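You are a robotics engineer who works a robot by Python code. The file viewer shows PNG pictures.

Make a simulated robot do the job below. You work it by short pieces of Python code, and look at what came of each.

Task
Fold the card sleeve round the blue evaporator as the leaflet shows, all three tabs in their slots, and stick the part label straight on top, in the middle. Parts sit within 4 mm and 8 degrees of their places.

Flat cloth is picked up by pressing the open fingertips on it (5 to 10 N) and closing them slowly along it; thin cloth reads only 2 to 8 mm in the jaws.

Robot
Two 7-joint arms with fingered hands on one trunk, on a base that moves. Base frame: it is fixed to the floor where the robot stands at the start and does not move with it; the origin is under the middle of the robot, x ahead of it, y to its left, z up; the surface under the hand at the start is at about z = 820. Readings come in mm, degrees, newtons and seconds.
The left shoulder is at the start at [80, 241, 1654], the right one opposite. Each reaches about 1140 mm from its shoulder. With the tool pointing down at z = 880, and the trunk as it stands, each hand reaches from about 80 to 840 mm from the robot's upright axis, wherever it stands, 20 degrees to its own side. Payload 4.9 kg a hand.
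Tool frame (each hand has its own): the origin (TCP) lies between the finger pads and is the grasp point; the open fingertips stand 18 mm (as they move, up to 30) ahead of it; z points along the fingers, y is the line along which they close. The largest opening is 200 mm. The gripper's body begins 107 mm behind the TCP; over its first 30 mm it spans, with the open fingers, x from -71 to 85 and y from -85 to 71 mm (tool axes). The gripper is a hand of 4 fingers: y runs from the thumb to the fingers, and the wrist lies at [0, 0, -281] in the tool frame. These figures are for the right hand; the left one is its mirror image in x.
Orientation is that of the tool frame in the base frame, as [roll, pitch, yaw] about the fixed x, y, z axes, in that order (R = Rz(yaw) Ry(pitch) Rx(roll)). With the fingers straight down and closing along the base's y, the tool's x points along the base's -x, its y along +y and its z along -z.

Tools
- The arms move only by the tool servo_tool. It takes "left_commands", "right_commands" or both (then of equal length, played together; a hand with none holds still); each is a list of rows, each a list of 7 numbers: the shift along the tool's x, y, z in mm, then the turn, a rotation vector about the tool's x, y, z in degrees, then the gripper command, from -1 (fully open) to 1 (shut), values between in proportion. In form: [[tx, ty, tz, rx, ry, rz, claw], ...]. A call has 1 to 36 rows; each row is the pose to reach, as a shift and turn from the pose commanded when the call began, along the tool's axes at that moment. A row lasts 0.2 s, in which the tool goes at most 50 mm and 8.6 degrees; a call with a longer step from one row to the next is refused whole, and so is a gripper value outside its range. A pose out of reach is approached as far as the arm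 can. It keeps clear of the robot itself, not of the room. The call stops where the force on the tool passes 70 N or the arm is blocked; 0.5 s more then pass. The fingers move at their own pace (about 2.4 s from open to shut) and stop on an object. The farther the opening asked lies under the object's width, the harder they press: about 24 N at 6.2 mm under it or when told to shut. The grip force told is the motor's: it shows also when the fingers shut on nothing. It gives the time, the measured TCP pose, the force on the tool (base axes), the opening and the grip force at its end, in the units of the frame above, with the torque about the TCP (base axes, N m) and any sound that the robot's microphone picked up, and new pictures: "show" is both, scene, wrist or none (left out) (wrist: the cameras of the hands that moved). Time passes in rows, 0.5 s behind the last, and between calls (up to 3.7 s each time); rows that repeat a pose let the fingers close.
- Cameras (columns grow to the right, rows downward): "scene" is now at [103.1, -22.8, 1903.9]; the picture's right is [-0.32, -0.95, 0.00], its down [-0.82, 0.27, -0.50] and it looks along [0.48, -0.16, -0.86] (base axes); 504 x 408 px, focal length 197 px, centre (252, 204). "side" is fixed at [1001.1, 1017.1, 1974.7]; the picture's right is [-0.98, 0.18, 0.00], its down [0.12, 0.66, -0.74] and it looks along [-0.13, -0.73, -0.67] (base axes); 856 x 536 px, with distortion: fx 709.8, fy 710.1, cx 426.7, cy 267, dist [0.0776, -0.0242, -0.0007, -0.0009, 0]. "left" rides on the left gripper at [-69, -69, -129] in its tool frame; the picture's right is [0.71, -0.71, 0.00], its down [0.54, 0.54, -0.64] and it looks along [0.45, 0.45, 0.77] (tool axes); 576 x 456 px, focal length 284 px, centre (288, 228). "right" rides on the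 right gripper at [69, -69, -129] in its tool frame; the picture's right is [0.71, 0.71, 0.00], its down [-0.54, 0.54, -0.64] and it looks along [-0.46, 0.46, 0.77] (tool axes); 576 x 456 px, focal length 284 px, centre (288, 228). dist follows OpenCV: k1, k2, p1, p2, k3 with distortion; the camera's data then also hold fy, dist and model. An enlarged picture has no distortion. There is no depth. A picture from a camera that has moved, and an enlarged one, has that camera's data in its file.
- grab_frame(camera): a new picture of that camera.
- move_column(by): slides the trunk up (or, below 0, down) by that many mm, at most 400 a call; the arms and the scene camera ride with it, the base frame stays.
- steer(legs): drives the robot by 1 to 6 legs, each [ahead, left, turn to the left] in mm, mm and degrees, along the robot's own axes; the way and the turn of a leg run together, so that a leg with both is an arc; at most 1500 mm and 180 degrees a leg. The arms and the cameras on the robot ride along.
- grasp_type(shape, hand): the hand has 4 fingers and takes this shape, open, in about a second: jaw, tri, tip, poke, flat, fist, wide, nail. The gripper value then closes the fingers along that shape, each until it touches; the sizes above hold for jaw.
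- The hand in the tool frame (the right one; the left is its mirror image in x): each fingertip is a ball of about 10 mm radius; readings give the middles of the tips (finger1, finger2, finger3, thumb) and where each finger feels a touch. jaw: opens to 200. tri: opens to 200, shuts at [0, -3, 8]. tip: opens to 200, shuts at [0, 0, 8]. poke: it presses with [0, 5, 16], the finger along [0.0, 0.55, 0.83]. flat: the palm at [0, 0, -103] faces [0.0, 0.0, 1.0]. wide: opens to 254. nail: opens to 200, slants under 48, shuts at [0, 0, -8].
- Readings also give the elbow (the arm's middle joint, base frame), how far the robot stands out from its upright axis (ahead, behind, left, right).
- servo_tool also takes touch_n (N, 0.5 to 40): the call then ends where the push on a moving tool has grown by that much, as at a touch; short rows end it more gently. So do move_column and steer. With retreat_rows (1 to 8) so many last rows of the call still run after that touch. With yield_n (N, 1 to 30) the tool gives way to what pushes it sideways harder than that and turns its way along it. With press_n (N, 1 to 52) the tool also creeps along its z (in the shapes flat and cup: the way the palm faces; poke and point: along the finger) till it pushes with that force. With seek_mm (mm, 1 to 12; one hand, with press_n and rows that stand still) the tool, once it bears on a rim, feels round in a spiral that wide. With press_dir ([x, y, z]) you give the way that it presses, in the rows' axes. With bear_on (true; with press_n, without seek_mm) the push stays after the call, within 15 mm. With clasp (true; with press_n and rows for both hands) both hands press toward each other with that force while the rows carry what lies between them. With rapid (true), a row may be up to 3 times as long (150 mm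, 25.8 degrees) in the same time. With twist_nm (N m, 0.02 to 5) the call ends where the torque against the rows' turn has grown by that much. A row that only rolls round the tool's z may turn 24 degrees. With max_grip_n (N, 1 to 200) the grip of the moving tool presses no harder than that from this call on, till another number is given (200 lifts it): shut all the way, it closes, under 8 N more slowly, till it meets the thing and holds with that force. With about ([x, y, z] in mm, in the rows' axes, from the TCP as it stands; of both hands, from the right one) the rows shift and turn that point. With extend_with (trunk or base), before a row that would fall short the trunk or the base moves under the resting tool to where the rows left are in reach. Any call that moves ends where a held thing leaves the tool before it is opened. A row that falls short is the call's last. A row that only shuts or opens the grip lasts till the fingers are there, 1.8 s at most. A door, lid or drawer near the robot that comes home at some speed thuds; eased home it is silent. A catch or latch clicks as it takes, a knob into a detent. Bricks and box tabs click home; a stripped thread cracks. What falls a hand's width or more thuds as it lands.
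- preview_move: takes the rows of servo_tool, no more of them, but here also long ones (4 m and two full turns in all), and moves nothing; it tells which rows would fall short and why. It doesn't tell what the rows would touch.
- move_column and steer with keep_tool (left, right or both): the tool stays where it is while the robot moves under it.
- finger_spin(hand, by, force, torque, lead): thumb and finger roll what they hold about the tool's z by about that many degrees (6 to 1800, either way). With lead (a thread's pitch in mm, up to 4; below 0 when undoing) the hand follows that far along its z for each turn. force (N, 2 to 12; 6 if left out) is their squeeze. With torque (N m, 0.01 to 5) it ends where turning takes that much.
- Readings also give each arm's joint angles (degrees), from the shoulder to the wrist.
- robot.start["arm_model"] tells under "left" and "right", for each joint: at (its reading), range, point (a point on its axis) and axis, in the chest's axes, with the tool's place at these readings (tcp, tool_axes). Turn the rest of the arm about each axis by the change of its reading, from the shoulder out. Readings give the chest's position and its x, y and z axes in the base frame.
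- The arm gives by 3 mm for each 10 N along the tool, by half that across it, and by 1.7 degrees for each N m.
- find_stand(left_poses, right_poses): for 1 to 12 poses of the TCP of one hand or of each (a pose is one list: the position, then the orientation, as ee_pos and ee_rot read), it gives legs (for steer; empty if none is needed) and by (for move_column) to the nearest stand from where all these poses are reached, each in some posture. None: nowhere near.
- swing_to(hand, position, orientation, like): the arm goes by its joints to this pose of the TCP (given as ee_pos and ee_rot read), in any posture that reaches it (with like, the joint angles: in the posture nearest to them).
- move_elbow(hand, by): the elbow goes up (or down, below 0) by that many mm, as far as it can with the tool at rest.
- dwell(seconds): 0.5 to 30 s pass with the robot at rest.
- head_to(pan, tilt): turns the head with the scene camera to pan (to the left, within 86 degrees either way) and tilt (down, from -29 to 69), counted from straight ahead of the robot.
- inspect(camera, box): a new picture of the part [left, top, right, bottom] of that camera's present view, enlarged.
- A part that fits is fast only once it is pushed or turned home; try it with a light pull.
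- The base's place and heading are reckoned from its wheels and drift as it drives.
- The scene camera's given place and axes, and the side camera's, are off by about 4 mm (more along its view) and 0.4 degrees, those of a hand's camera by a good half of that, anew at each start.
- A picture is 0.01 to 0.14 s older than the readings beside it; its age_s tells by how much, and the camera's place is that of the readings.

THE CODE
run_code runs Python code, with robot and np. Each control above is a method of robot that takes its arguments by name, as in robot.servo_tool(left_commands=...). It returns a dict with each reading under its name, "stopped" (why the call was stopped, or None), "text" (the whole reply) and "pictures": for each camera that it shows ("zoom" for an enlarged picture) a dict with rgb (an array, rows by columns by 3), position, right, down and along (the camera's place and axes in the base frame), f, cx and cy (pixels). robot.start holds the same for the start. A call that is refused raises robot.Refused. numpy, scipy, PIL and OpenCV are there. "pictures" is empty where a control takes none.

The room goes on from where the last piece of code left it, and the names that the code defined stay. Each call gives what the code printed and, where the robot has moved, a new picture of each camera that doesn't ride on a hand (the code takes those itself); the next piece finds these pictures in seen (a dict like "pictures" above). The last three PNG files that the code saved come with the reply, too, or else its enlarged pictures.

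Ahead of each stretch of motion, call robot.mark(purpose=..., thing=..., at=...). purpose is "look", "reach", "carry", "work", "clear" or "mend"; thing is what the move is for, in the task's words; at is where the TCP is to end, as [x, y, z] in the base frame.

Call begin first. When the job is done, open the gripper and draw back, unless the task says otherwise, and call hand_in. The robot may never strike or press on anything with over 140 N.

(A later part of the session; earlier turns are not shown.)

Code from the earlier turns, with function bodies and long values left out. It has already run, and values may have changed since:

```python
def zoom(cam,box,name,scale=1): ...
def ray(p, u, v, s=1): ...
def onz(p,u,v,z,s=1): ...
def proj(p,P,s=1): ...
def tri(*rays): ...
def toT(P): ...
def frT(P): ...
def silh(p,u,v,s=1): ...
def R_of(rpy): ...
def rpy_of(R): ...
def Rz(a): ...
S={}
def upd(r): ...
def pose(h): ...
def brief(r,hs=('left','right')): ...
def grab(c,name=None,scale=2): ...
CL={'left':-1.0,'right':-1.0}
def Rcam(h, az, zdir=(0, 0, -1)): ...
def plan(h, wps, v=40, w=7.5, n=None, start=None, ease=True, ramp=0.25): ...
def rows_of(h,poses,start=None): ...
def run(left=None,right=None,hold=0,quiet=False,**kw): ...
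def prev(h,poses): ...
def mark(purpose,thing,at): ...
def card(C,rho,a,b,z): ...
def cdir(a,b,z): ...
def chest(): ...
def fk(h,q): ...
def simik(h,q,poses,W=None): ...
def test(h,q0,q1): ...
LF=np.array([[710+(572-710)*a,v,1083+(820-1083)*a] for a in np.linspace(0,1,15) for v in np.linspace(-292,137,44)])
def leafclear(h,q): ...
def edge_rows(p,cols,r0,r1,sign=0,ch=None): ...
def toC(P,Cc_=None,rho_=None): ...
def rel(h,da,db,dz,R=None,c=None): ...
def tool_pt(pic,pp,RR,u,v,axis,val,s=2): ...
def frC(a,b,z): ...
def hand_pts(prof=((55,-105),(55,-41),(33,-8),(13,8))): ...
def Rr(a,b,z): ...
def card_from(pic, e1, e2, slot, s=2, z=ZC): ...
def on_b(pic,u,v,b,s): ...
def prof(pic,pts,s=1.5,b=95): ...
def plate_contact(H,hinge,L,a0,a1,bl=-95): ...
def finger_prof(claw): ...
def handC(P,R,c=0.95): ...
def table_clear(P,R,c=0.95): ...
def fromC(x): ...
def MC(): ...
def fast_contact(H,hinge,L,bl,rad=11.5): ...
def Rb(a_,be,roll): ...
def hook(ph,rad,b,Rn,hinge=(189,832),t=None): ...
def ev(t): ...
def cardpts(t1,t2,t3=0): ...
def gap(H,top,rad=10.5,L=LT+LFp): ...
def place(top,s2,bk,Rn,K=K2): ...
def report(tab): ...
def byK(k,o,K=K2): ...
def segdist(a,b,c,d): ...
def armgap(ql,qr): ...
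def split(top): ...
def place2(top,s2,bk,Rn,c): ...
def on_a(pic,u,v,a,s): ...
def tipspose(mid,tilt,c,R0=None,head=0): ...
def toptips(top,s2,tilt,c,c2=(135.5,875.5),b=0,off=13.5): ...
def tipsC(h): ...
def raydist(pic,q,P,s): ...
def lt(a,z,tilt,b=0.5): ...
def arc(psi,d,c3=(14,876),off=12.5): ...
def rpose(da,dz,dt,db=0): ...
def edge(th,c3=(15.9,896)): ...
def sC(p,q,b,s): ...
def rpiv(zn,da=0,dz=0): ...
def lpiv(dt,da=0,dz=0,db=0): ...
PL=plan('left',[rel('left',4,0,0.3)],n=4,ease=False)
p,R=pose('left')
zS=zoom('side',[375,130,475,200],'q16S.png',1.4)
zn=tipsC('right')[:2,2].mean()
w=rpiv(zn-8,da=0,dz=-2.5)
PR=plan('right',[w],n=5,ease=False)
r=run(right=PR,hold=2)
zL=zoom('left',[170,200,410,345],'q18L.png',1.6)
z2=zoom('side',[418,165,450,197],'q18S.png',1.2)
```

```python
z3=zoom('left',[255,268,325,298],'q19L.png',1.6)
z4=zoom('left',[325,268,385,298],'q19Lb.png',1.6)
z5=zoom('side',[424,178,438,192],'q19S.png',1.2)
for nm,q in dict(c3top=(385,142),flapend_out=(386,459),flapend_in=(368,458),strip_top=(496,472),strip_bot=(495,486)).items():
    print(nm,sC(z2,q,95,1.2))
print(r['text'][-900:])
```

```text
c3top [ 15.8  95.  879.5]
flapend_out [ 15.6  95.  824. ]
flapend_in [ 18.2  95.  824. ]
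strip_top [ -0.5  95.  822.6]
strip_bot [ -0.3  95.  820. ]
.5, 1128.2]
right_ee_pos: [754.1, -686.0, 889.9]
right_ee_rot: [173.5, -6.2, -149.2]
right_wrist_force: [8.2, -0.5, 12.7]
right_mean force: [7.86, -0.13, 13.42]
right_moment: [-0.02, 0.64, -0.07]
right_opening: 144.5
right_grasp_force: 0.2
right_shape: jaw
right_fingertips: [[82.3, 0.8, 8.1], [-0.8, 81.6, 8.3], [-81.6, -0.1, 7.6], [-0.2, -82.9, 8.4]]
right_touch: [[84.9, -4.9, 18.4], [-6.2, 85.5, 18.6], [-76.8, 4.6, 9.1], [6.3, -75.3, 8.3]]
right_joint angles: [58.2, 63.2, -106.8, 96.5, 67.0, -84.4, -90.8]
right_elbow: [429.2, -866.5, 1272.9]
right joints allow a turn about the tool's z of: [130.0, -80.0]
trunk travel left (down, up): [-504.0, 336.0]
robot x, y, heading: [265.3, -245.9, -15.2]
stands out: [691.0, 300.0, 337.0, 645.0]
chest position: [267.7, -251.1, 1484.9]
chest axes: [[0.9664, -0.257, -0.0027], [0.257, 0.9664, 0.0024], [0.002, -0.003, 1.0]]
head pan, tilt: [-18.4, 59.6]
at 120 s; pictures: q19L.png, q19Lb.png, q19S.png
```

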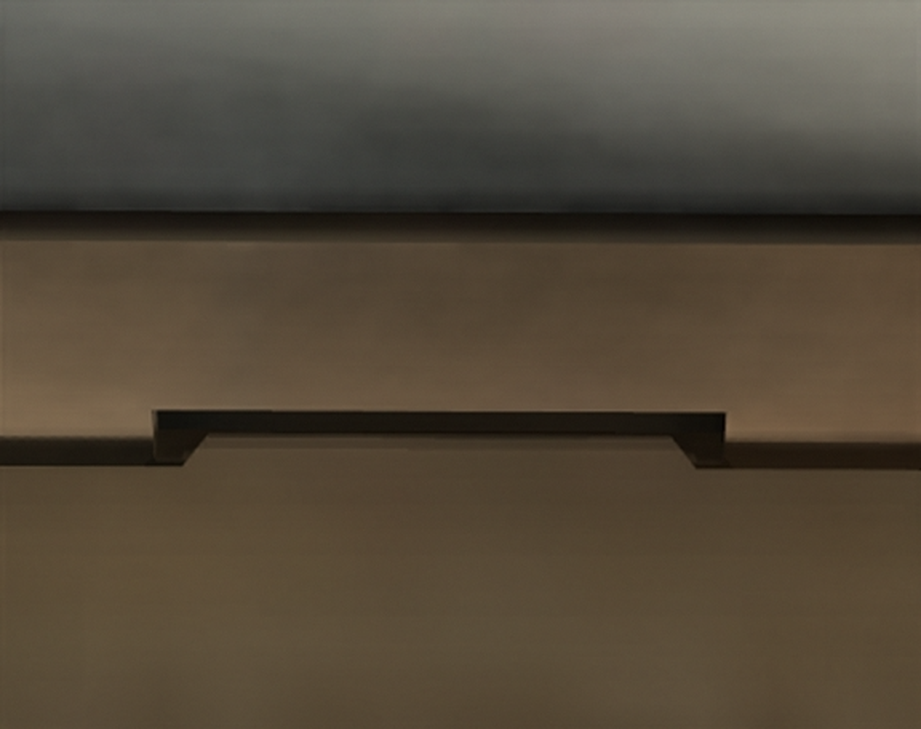

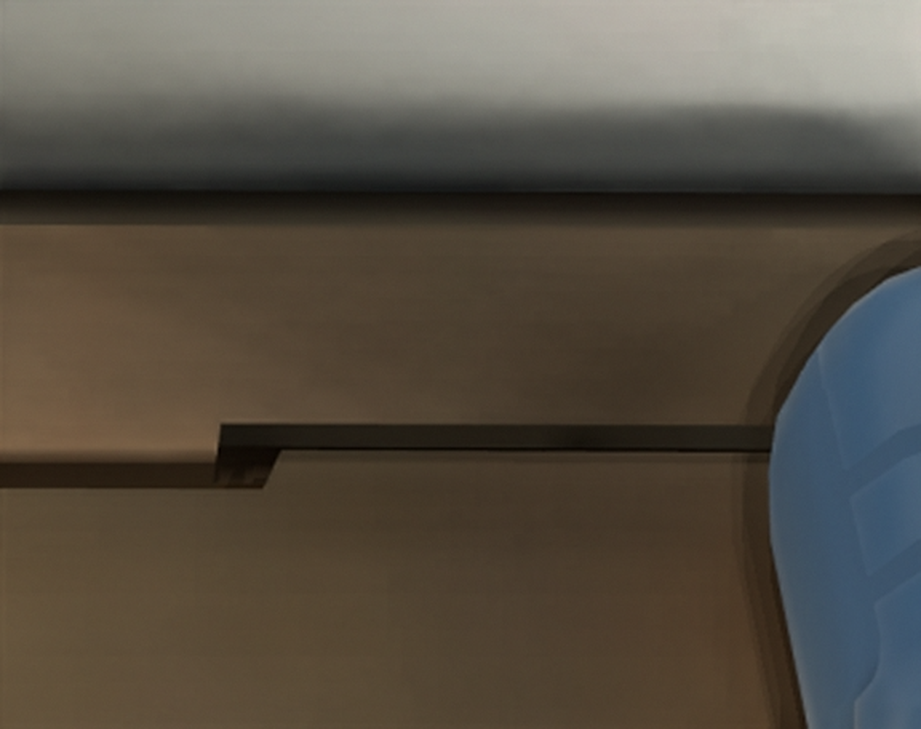

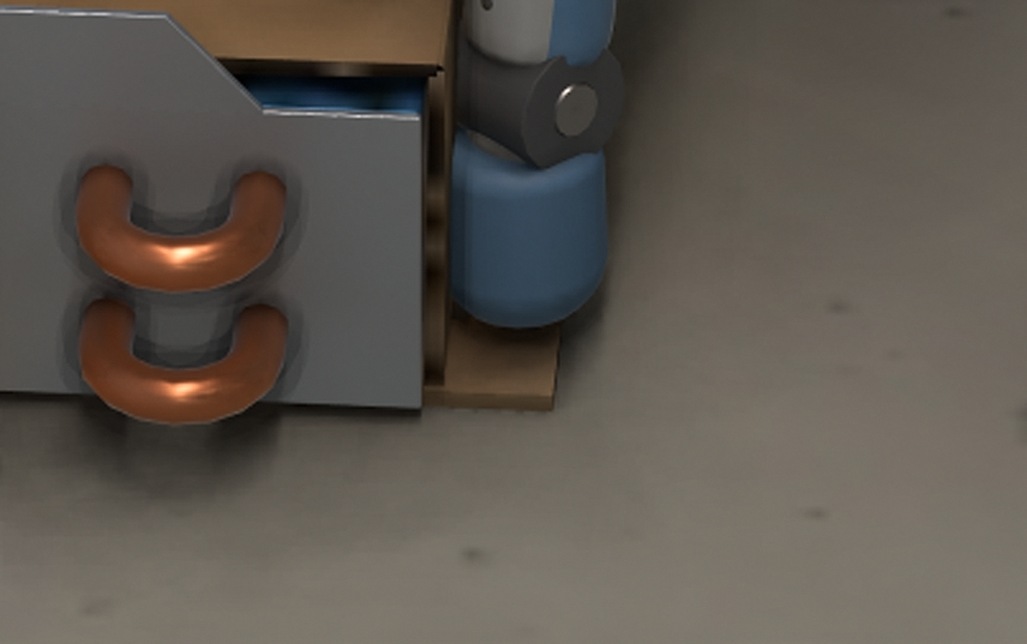

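```python
zn=tipsC('right')[:2,2].mean()
w=rpiv(zn-3,da=0,dz=-1.0)
PR=plan('right',[w],n=4,ease=False)
PL=plan('left',[rel('left',-2.2,0,0)],n=2,ease=False)
mark('work','tabs of the card sleeve',w[0])
r=run(left=PL,right=PR,hold=2)
def snd(r): print('SOUND:',[l for l in r['text'].split('\n') if any(k in l.lower() for k in('sound','click','heard','thud','micro'))])
snd(r)
print('L',tipsC('left'));print('R',tipsC('right'))
z3=zoom('left',[255,268,325,298],'q20L.png',1.6)
z2=zoom('side',[418,165,450,197],'q20S.png',1.2)
```

```text
dt -1.0 near [ 28.    1.9 887.8]
t 121.6 stopped None
left T [ 741.7 -475.4  856.1] z [-0.15, -0.0, -0.99] F [-6.3 -0.6 -1.3] M [-0.03, 0.14, 0.13] open 199.3 grip 0.0 elbow [ 477.6 -187.3 1123.7] wrist [ 782.8 -474.5 1134.1] q [-78.3, 32.2, 39.4, 71.2, -14.1, -102.7, -2.9]
right T [ 903.1 -471.8  889.1] z [-0.15, -0.0, -0.99] F [ 5.2  0.5 19.6] M [0.14, 0.99, -0.19] open 144.2 grip 0.0 elbow [ 637.7 -727.5 1275.7] wrist [ 945.2 -471.8 1166.9] q [58.1, 63.6, -107.3, 96.7, 67.0, -83.9, -90.2]
left_mean force [-6.27, 1.38, -2.04]
left_touch [None, [7.4, 113.6, -20.7], [114.4, 7.7, -21.2], None]
right_mean force [5.65, -0.96, 19.01]
right_touch [[85.1, -4.9, 20.0], [-4.5, 84.1, 19.3], [-75.8, 5.7, 8.9], [5.4, -76.2, 9.3]]
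SOUND: []
L [[-153.4  -78.6  860. ]
 [   2.3  -78.   836.9]
 [   2.7   78.5  836.5]
 [-151.5   77.8  859.4]]
R [[ 28.8 -53.6 890. ]
 [ 27.6  61.  889.8]
 [142.6  61.2 872.5]
 [144.1 -54.6 872. ]]
at 122 s; pictures: scene, side, q20L.png, q20S.png
```

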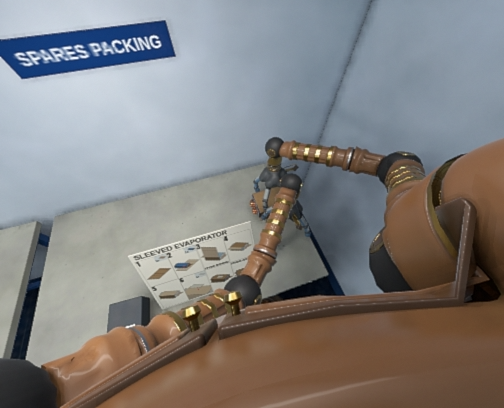

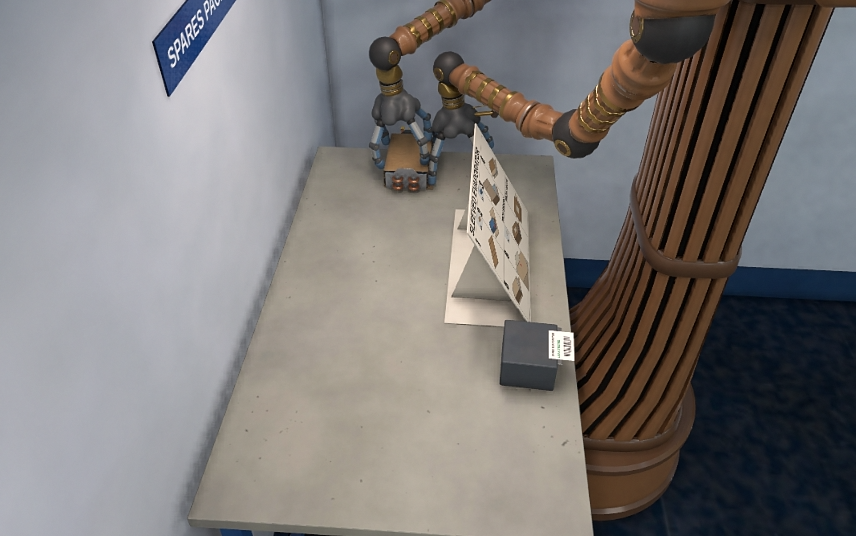

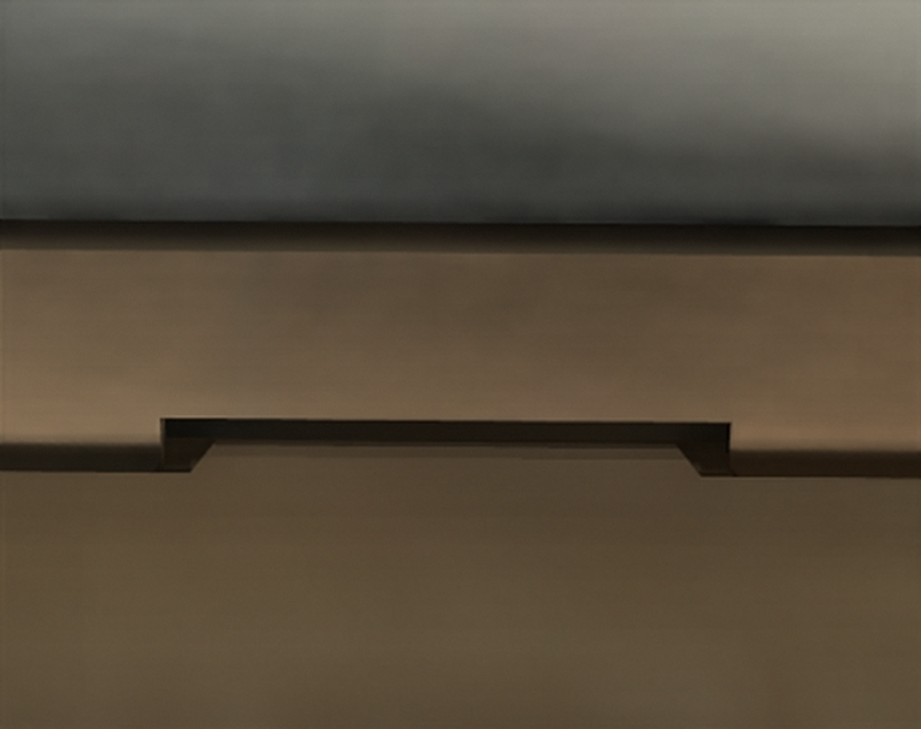

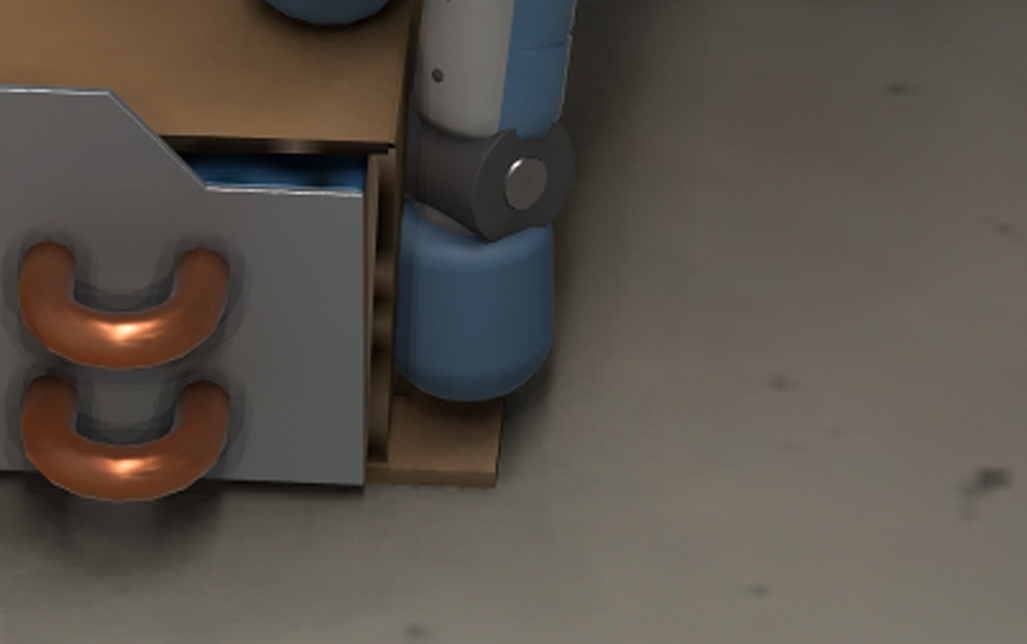

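```python
p,R=pose('left');print([toC(p+R@np.array(t)) for t in r.get('left_touch',[]) if t is not None])
wl=lpiv(-10.5,da=-2.0,dz=3.5)
PL=plan('left',[wl],n=6)
zn=tipsC('right')[:2,2].mean()
w=rpiv(zn+6.5,da=0.5,dz=2)
PR=plan('right',[w],n=6,ease=False)
p0,R0=pose('right')
PR=[(p0,R0,CL['right'])]*2+PR
mark('work','tabs of the card sleeve',wl[0])
r=run(left=PL,right=PR,hold=2);snd(r)
print('L',tipsC('left'));print('R',tipsC('right'))
z3=zoom('left',[255,258,325,298],'q21L.png',1.6)
z2=zoom('side',[418,165,450,197],'q21S.png',1.2)
```

```text
[array([ 13.3, -75.5, 864.4]), array([ 14.4,  75. , 864.1])]
dt 2.2 near [ 29.5   3.7 896.4]
t 124.1 stopped None
left T [ 738.6 -475.4  846.6] z [0.04, -0.01, -1.0] F [-0.5 -0.2  0.4] M [-0.03, -0.02, -0.01] open 199.6 grip 0.1 elbow [ 448.1 -162.5 1103.1] wrist [ 728.2 -473.9 1127.4] q [-83.8, 27.3, 38.2, 77.3, -18.0, -97.0, 0.9]
right T [ 902.  -472.4  889.8] z [-0.17, 0.0, -0.99] F [1.7 1.  8.1] M [0.1, 0.24, -0.09] open 145.2 grip 0.1 elbow [ 637.5 -726.1 1277. ] wrist [ 948.9 -473.1 1166.9] q [57.8, 63.6, -107.1, 96.1, 67.9, -84.4, -90.6]
left_mean force [0.16, -0.09, 0.07]
right_mean force [1.54, 0.02, 8.95]
right_touch [[85.8, -8.4, 18.9], [-7.7, 84.8, 18.7], [-75.9, 6.5, 10.2], [6.0, -76.5, 10.9]]
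SOUND: []
L [[-156.   -78.5  836.1]
 [   0.3  -78.5  841.9]
 [   0.7   76.5  840.8]
 [-153.8   77.9  835.7]]
R [[ 28.1 -56.6 892.1]
 [ 29.1  62.6 891.8]
 [141.3  60.6 872.4]
 [141.9 -54.3 871.3]]
at 124 s; pictures: scene, side, q21L.png, q21S.png
```

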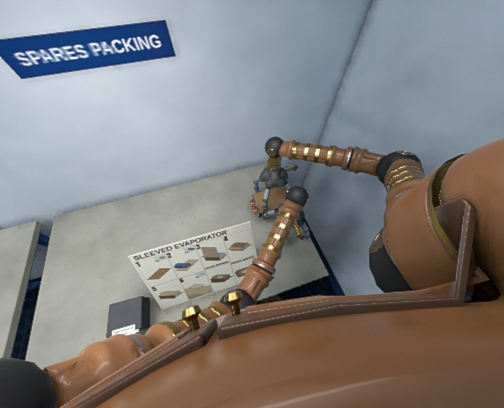

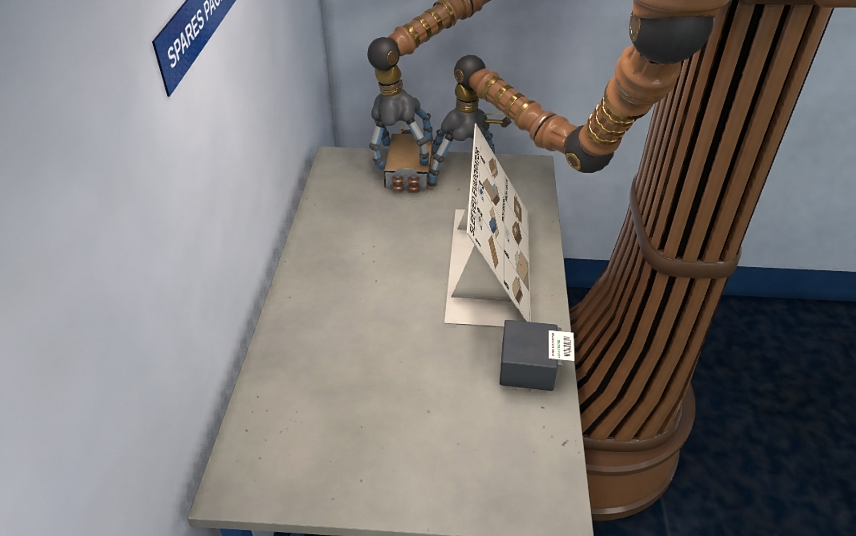

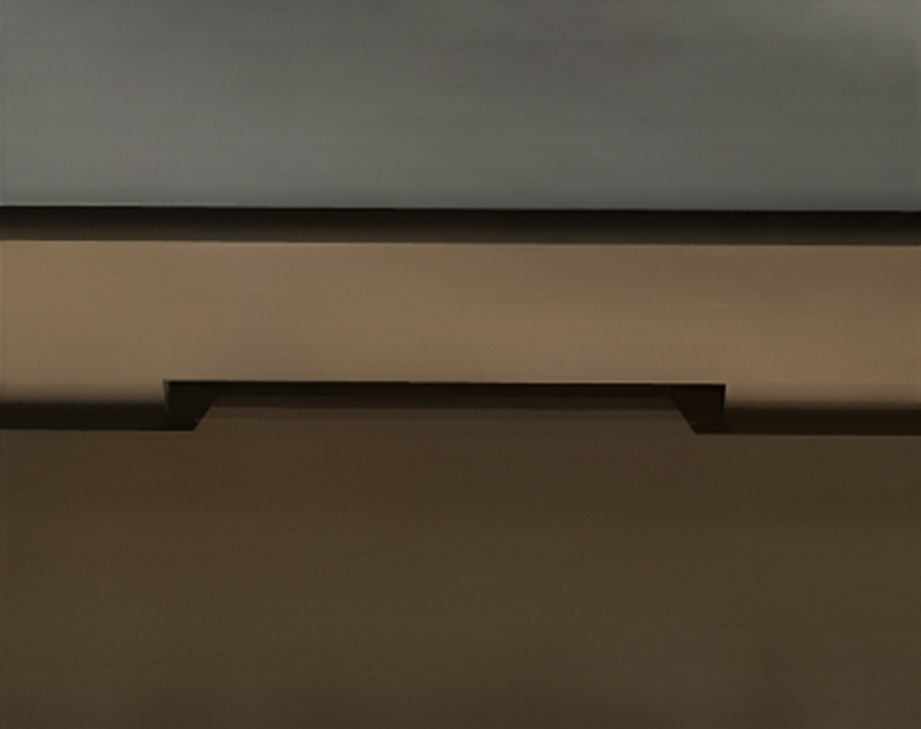

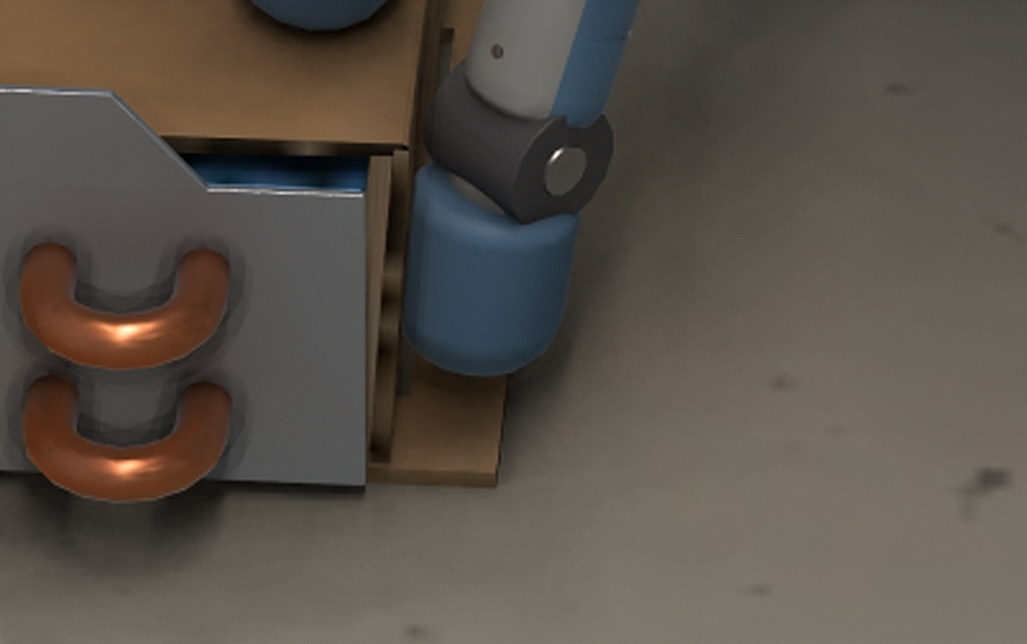

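```python
zn=tipsC('right')[:2,2].mean()
w=rpiv(zn+3.2,da=0.3,dz=1)
PR=plan('right',[w],n=4,ease=False)
PL=plan('left',[rel('left',1.5,0,0)],n=2,ease=False)
r=run(left=PL,right=PR,hold=2);snd(r)
print('L',tipsC('left'));print('R',tipsC('right'))
z3=zoom('left',[255,258,325,298],'q22L.png',1.6)
z2=zoom('side',[418,165,450,197],'q22S.png',1.2)
```

```text
dt 1.1 near [ 29.3   3.  895.2]
t 125.8 stopped None
left T [ 739.5 -474.   846.6] z [0.04, -0.01, -1.0] F [-0.  -0.2 -0.4] M [0.02, 0.01, 0.03] open 199.0 grip 0.1 elbow [ 448.1 -162.5 1103.1] wrist [ 729.4 -472.2 1127.4] q [-83.7, 27.3, 38.2, 77.2, -18.0, -97.0, 0.8]
right T [ 901.7 -473.3  887.1] z [-0.18, 0.0, -0.98] F [ 1.6 -0.5  1.5] M [-0.03, 0.0, -0.04] open 142.7 grip 0.1 elbow [ 637.4 -726.8 1275.9] wrist [ 951.3 -474.  1163.7] q [57.6, 63.5, -106.9, 95.7, 68.2, -84.6, -90.8]
left_mean force [-0.74, -0.03, -0.25]
left_touch [None, None, [118.3, 4.4, 6.7], None]
right_mean force [1.32, -0.43, 1.42]
right_touch [[85.3, -5.8, 19.0], None, [-74.7, 6.0, 10.5], None]
SOUND: []
L [[-155.   -77.3  836.3]
 [   0.4  -76.3  841.6]
 [   1.4   78.   840.6]
 [-153.1   79.1  835.7]]
R [[ 27.1 -55.  889.3]
 [ 27.9  59.  889.7]
 [140.9  59.6 869.1]
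 [141.  -56.  869.1]]
at 126 s; pictures: scene, side, q22L.png, q22S.png
```

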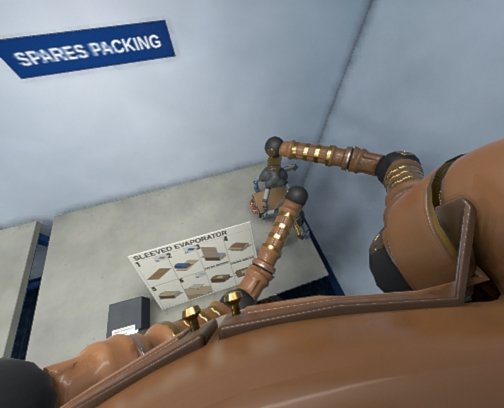

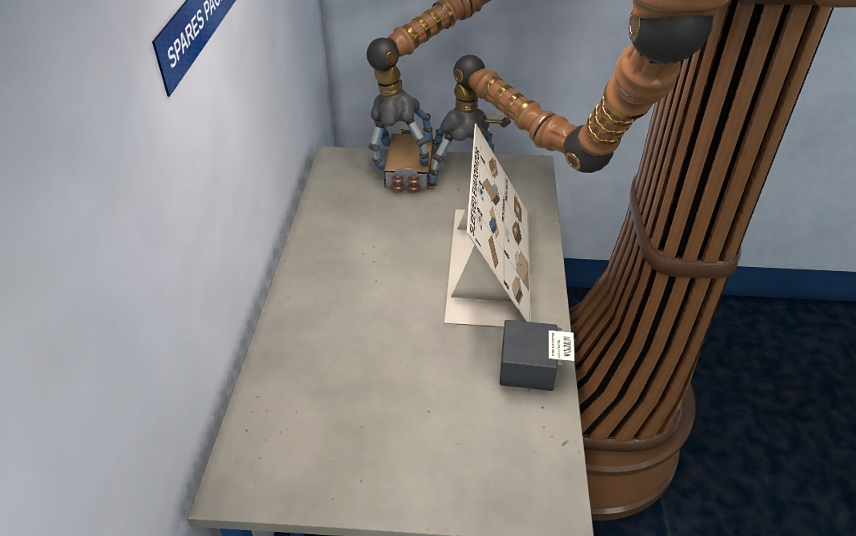

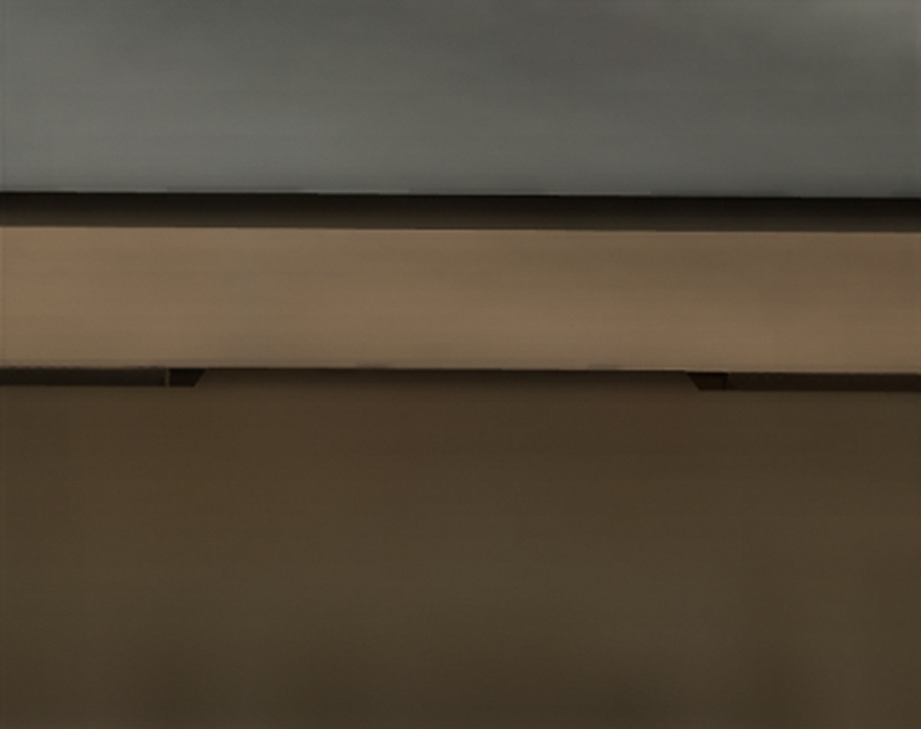

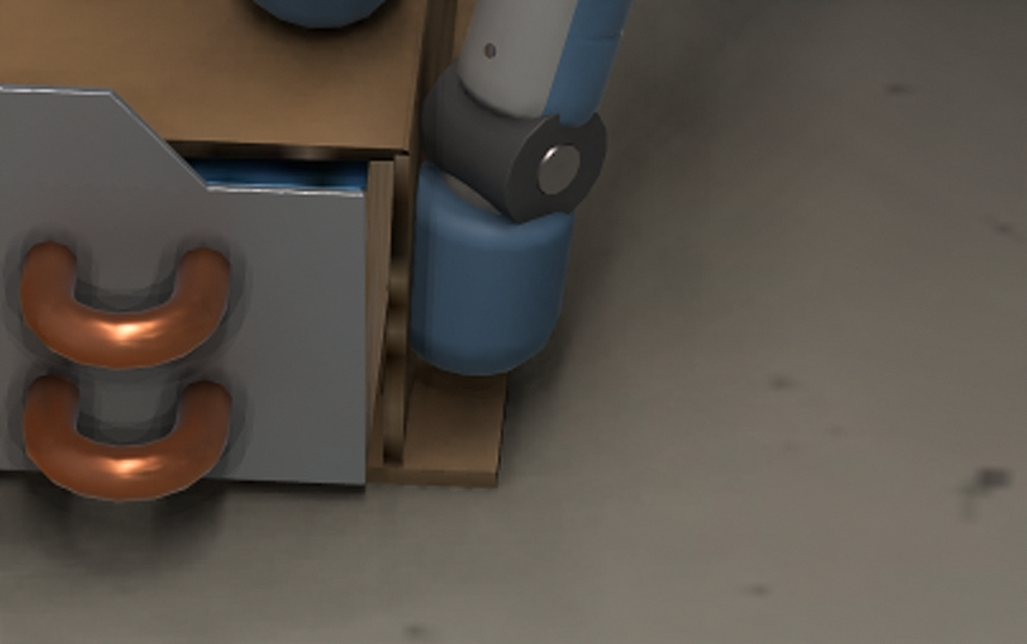

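```python
zn=tipsC('right')[:2,2].mean()
w=rpiv(zn-8,da=0.5,dz=-2)
PR=plan('right',[w],n=4,ease=False)
PL=plan('left',[rel('left',-6,0,1.5)],n=4)
mark('work','tabs of the card sleeve',w[0])
r=run(left=PL,right=PR,hold=2);snd(r)
print('L',tipsC('left'));print('R',tipsC('right'))
z3=zoom('left',[170,215,410,345],'q23L.png',1.6)
z2=zoom('side',[418,165,450,197],'q23S.png',1.2)
```

```text
dt -3.0 near [ 27.1   2.  881.5]
t 127.3 stopped None
left T [ 734.7 -476.   846. ] z [0.04, -0.01, -1.0] F [-0.4 -0.6 -0.2] M [0.03, -0.01, 0.01] open 198.7 grip 0.1 elbow [ 445.4 -160.1 1103.3] wrist [ 724.3 -474.5 1126.8] q [-84.1, 27.1, 38.1, 77.6, -17.8, -97.2, 1.3]
right T [ 901.5 -474.3  887.6] z [-0.15, 0.0, -0.99] F [ 0.3 -0.7 11.4] M [0.31, 0.56, -0.09] open 144.2 grip 0.1 elbow [ 638.7 -732.2 1276.1] wrist [ 943.2 -475.1 1165.5] q [58.4, 63.3, -107.4, 96.8, 66.8, -83.7, -90.5]
left_mean force [-0.12, -0.06, 0.21]
right_mean force [0.45, -0.15, 10.88]
right_touch [[86.2, -4.5, 18.9], [-5.3, 85.2, 18.6], None, None]
heard click, click, click
SOUND: ['heard: click, click, click']
L [[-159.8  -79.1  835.5]
 [  -2.7  -79.   841.5]
 [  -3.2   75.9  840.2]
 [-157.7   77.3  835.1]]
R [[ 25.5 -56.7 888.7]
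 [ 27.   58.8 888.6]
 [141.3  60.1 871.5]
 [141.6 -56.6 871. ]]
at 127 s; pictures: scene, side, q23L.png, q23S.png
```

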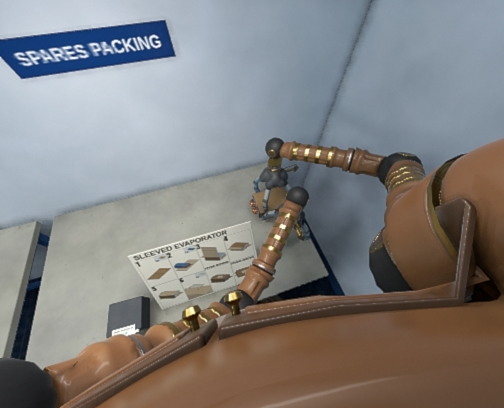

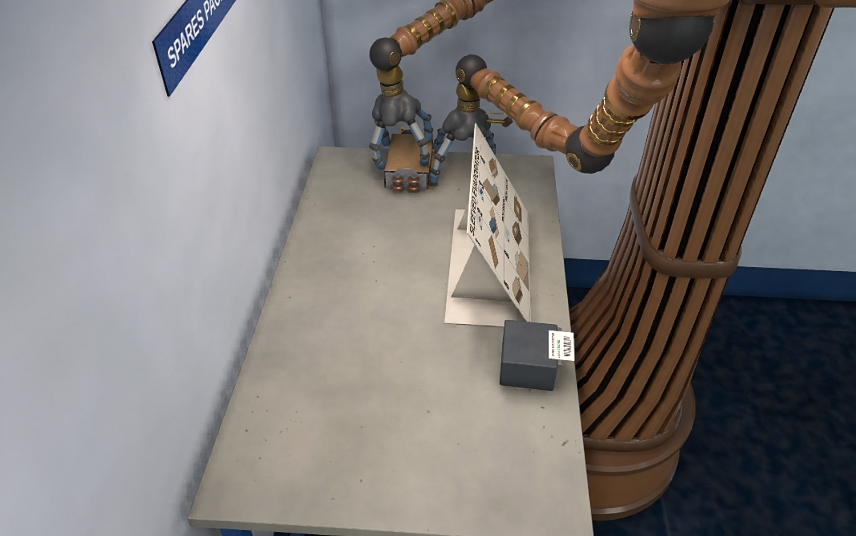

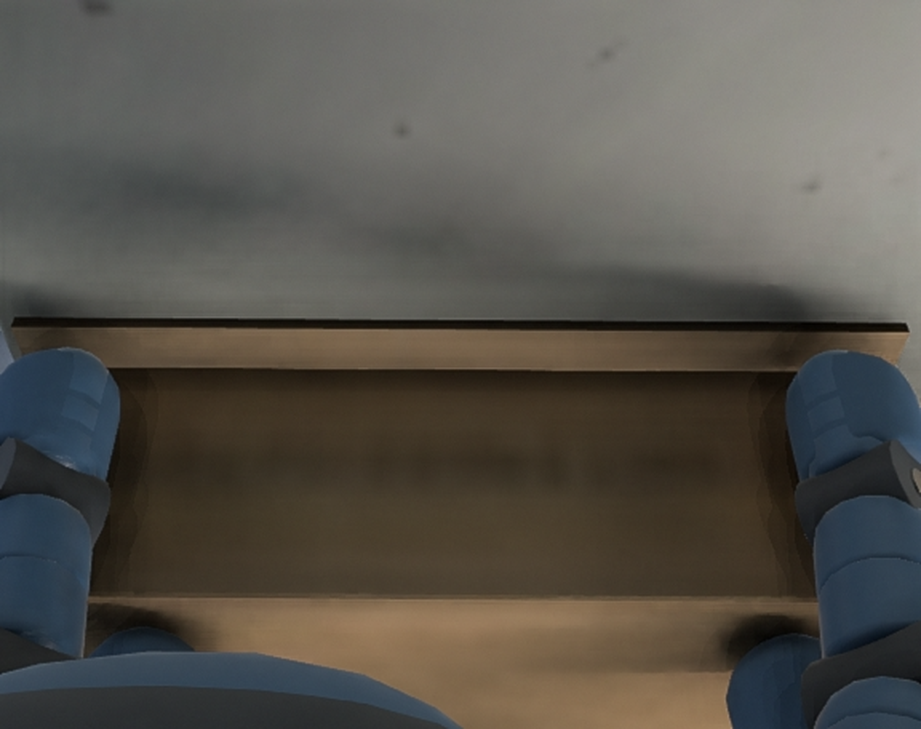

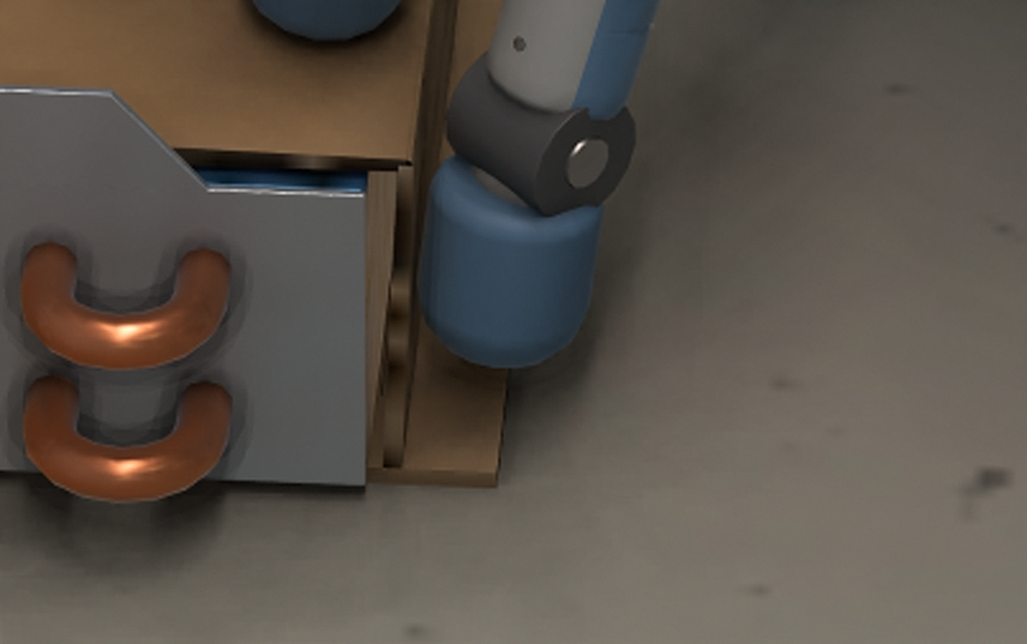

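```python
zA=zoom('side',[495,305,595,400],'q24S.png',1.4)
zB=zoom('scene',[95,285,165,350],'q24C.png',2)
am=robot.start['arm_model']['left']
print({k:(v if k!='joints' else None) for k,v in am.items()} if isinstance(am,dict) else am)
```

```text
{'at': [-16.15, 56.23, 83.78, 82.89, -55.56, -91.07, 25.52], 'range': [[-107.0, 107.0], [-66.0, 124.0], [-147.0, 147.0], [2.0, 147.0], [-164.0, 164.0], [-115.0, 115.0], [-172.0, 172.0]], 'point': [[71.8, 242.2, 110.6], [72.3, 242.2, 0.3], [179.8, 211.1, -73.7], [444.4, 177.4, -242.8], [532.5, 282.2, -263.0], [653.3, 535.5, -256.9], [653.9, 535.5, -326.9]], 'axis': [[-0.0046, 0.0007, 1.0], [-0.2782, -0.9605, -0.0006], [-0.801, 0.2317, 0.5519], [0.4968, -0.2571, 0.8289], [-0.4306, -0.9023, -0.0218], [0.9024, -0.4309, 0.0078], [-0.0083, 0.0006, 1.0]], 'slides': [False, False, False, False, False, False, False], 'tcp': [655.7, 535.4, -537.6], 'tool_axes': [[-1.0, 0.0, -0.0083], [0.0, 1.0, -0.0006], [0.0083, -0.0006, -1.0]]}
at 127 s; pictures: q24S.png, q24C.png
```

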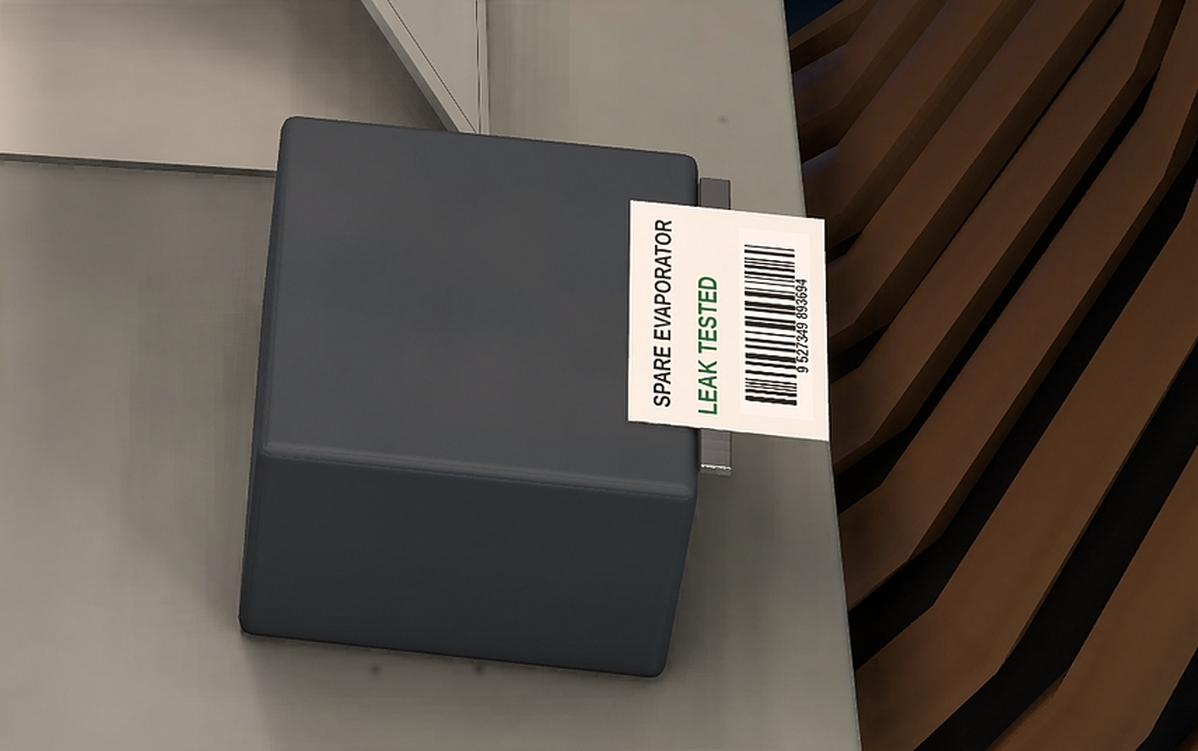

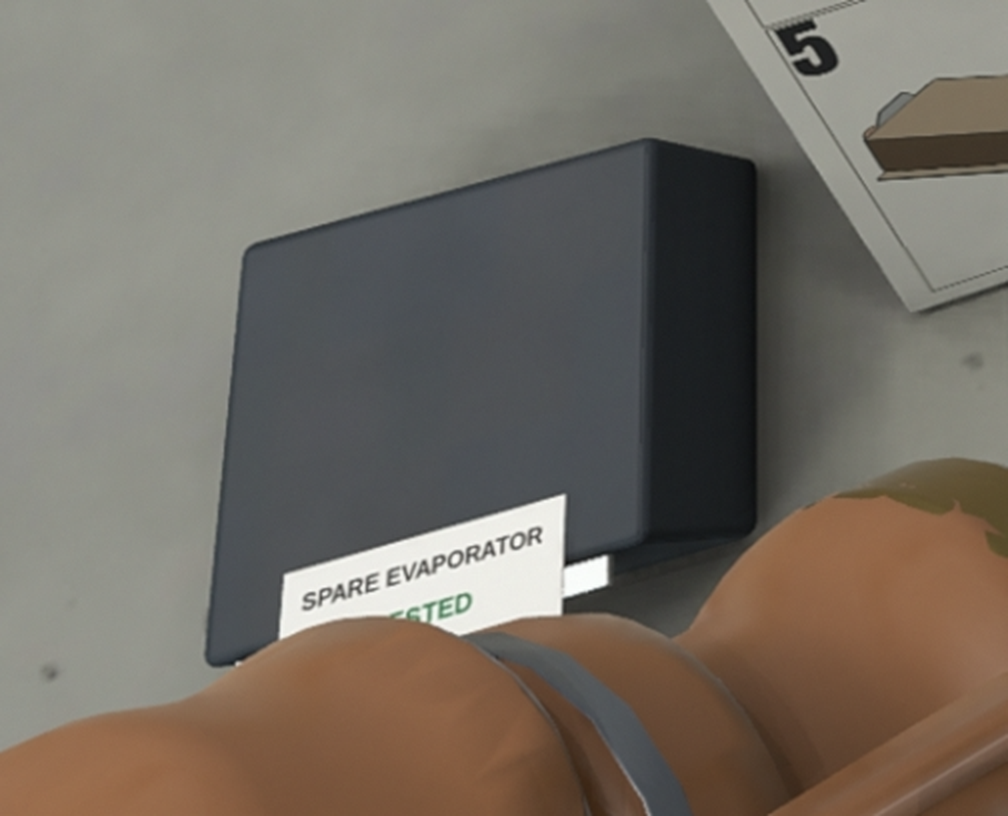

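```python
am=robot.start['arm_model']
def tri2(p1,q1,s1,p2,q2,s2):
    o1,d1=ray(p1,*q1,s1);o2,d2=ray(p2,*q2,s2);t=np.linalg.lstsq(np.c_[d1,-d2],o2-o1,rcond=None)[0]
    A=o1+t[0]*d1;B=o2+t[1]*d2;return toT(A),toT(B)
print(tri2(zA,(630,200),1.4,zB,(566,494),2));print(tri2(zA,(628,420),1.4,zB,(284,574),2))
for z in (886,890,894):
    print(z,'side',[toT(onz(zA,*q,z,1.4)) for q in [(630,200),(628,420),(825,219),(829,441),(730,180),(731,466)]])
    print(z,'scene',[toT(onz(zB,*q,z,2)) for q in [(566,494),(284,574),(608,557),(611,585)]])
print('table edge',[toT(onz(zA,*q,820,1.4)) for q in [(785,10),(860,740)]], 'box foot',[toT(onz(zA,*q,820,1.4)) for q in [(240,630),(662,676)]],[toT(onz(zB,*q,820,2)) for q in [(757,162),(757,530)]])
print(LF.min(0),LF.max(0),LF.shape, toT(chest()[0]))
for h in('left','right'):
    p,R,pts,_=fk(h,S[h+'_joint angles']);print(h,[toT(x) for x in pts],toT(p),am[h]['range'])
print(S['left_joint angles'],S['right_joint angles'])
```

```text
(array([533.7, 215.1, 891.8]), array([537.8, 214.3, 892. ]))
(array([538.5, 292.1, 893.2]), array([543.1, 291.1, 893.3]))
886 side [array([532.7, 209.6, 886. ]), array([537.3, 285.9, 886. ]), array([482.1, 212.7, 886. ]), array([487.1, 289.1, 886. ]), array([506. , 200.5, 886. ]), array([512.3, 299.2, 886. ])]
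886 scene [array([538.6, 217.2, 886. ]), array([544.2, 295.4, 886. ]), array([518.4, 206.2, 886. ]), array([511. , 205.7, 886. ])]
890 side [array([533.4, 213.4, 890. ]), array([538. , 289.4, 890. ]), array([482.9, 216.5, 890. ]), array([488. , 292.6, 890. ]), array([506.7, 204.3, 890. ]), array([513.1, 302.6, 890. ])]
890 scene [array([538. , 215.2, 890. ]), array([543.6, 293.1, 890. ]), array([517.9, 204.3, 890. ]), array([510.6, 203.8, 890. ])]
894 side [array([534. , 217.2, 894. ]), array([538.6, 292.8, 894. ]), array([483.8, 220.3, 894. ]), array([488.8, 296.1, 894. ]), array([507.5, 208.1, 894. ]), array([513.8, 306.1, 894. ])]
894 scene [array([537.5, 213.3, 894. ]), array([543. , 290.7, 894. ]), array([517.4, 202.4, 894. ]), array([510.1, 201.9, 894. ])]
table edge [array([473.1,  69. , 820. ]), array([473.6, 331.1, 820. ])] box foot [array([630.8, 307.1, 820. ]), array([522.6, 314.2, 820. ])] [array([626.8, 185.2, 820. ]), array([518.7, 192.9, 820. ])]
[ 572. -292.  820.] [ 710.  137. 1083.] (660, 3) [ 321.5 -176.1 1486.5]
left [array([ 394.8,   65.5, 1597.5]), array([ 395.1,   65.7, 1487.2]), array([ 401.3,    5.1, 1367.7]), array([ 444. , -162.8, 1103.6]), array([ 529. , -270.5, 1085.4]), array([ 718.7, -472.4, 1130. ]), array([ 721.6, -473. , 1060. ])] [ 730.2 -474.7  849.5] [[-107.0, 107.0], [-66.0, 124.0], [-147.0, 147.0], [2.0, 147.0], [-164.0, 164.0], [-115.0, 115.0], [-172.0, 172.0]]
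right [array([ 392.3, -416.3, 1596.7]), array([ 392.5, -416.1, 1486.4]), array([ 454.9, -518.4, 1426. ]), array([ 631.5, -731.8, 1274.2]), array([ 744.8, -668.1, 1226.7]), array([ 937.3, -472.4, 1167.9]), array([ 927.1, -472.3, 1098.7])] [ 896.7 -471.7  890.2] [[-107.0, 107.0], [-66.0, 124.0], [-147.0, 147.0], [2.0, 147.0], [-164.0, 164.0], [-115.0, 115.0], [-172.0, 172.0]]
[-84.1, 27.1, 38.1, 77.6, -17.8, -97.2, 1.3] [58.4, 63.3, -107.4, 96.8, 66.8, -83.7, -90.5]
at 127 s; pictures: none, as the robot has not moved
```

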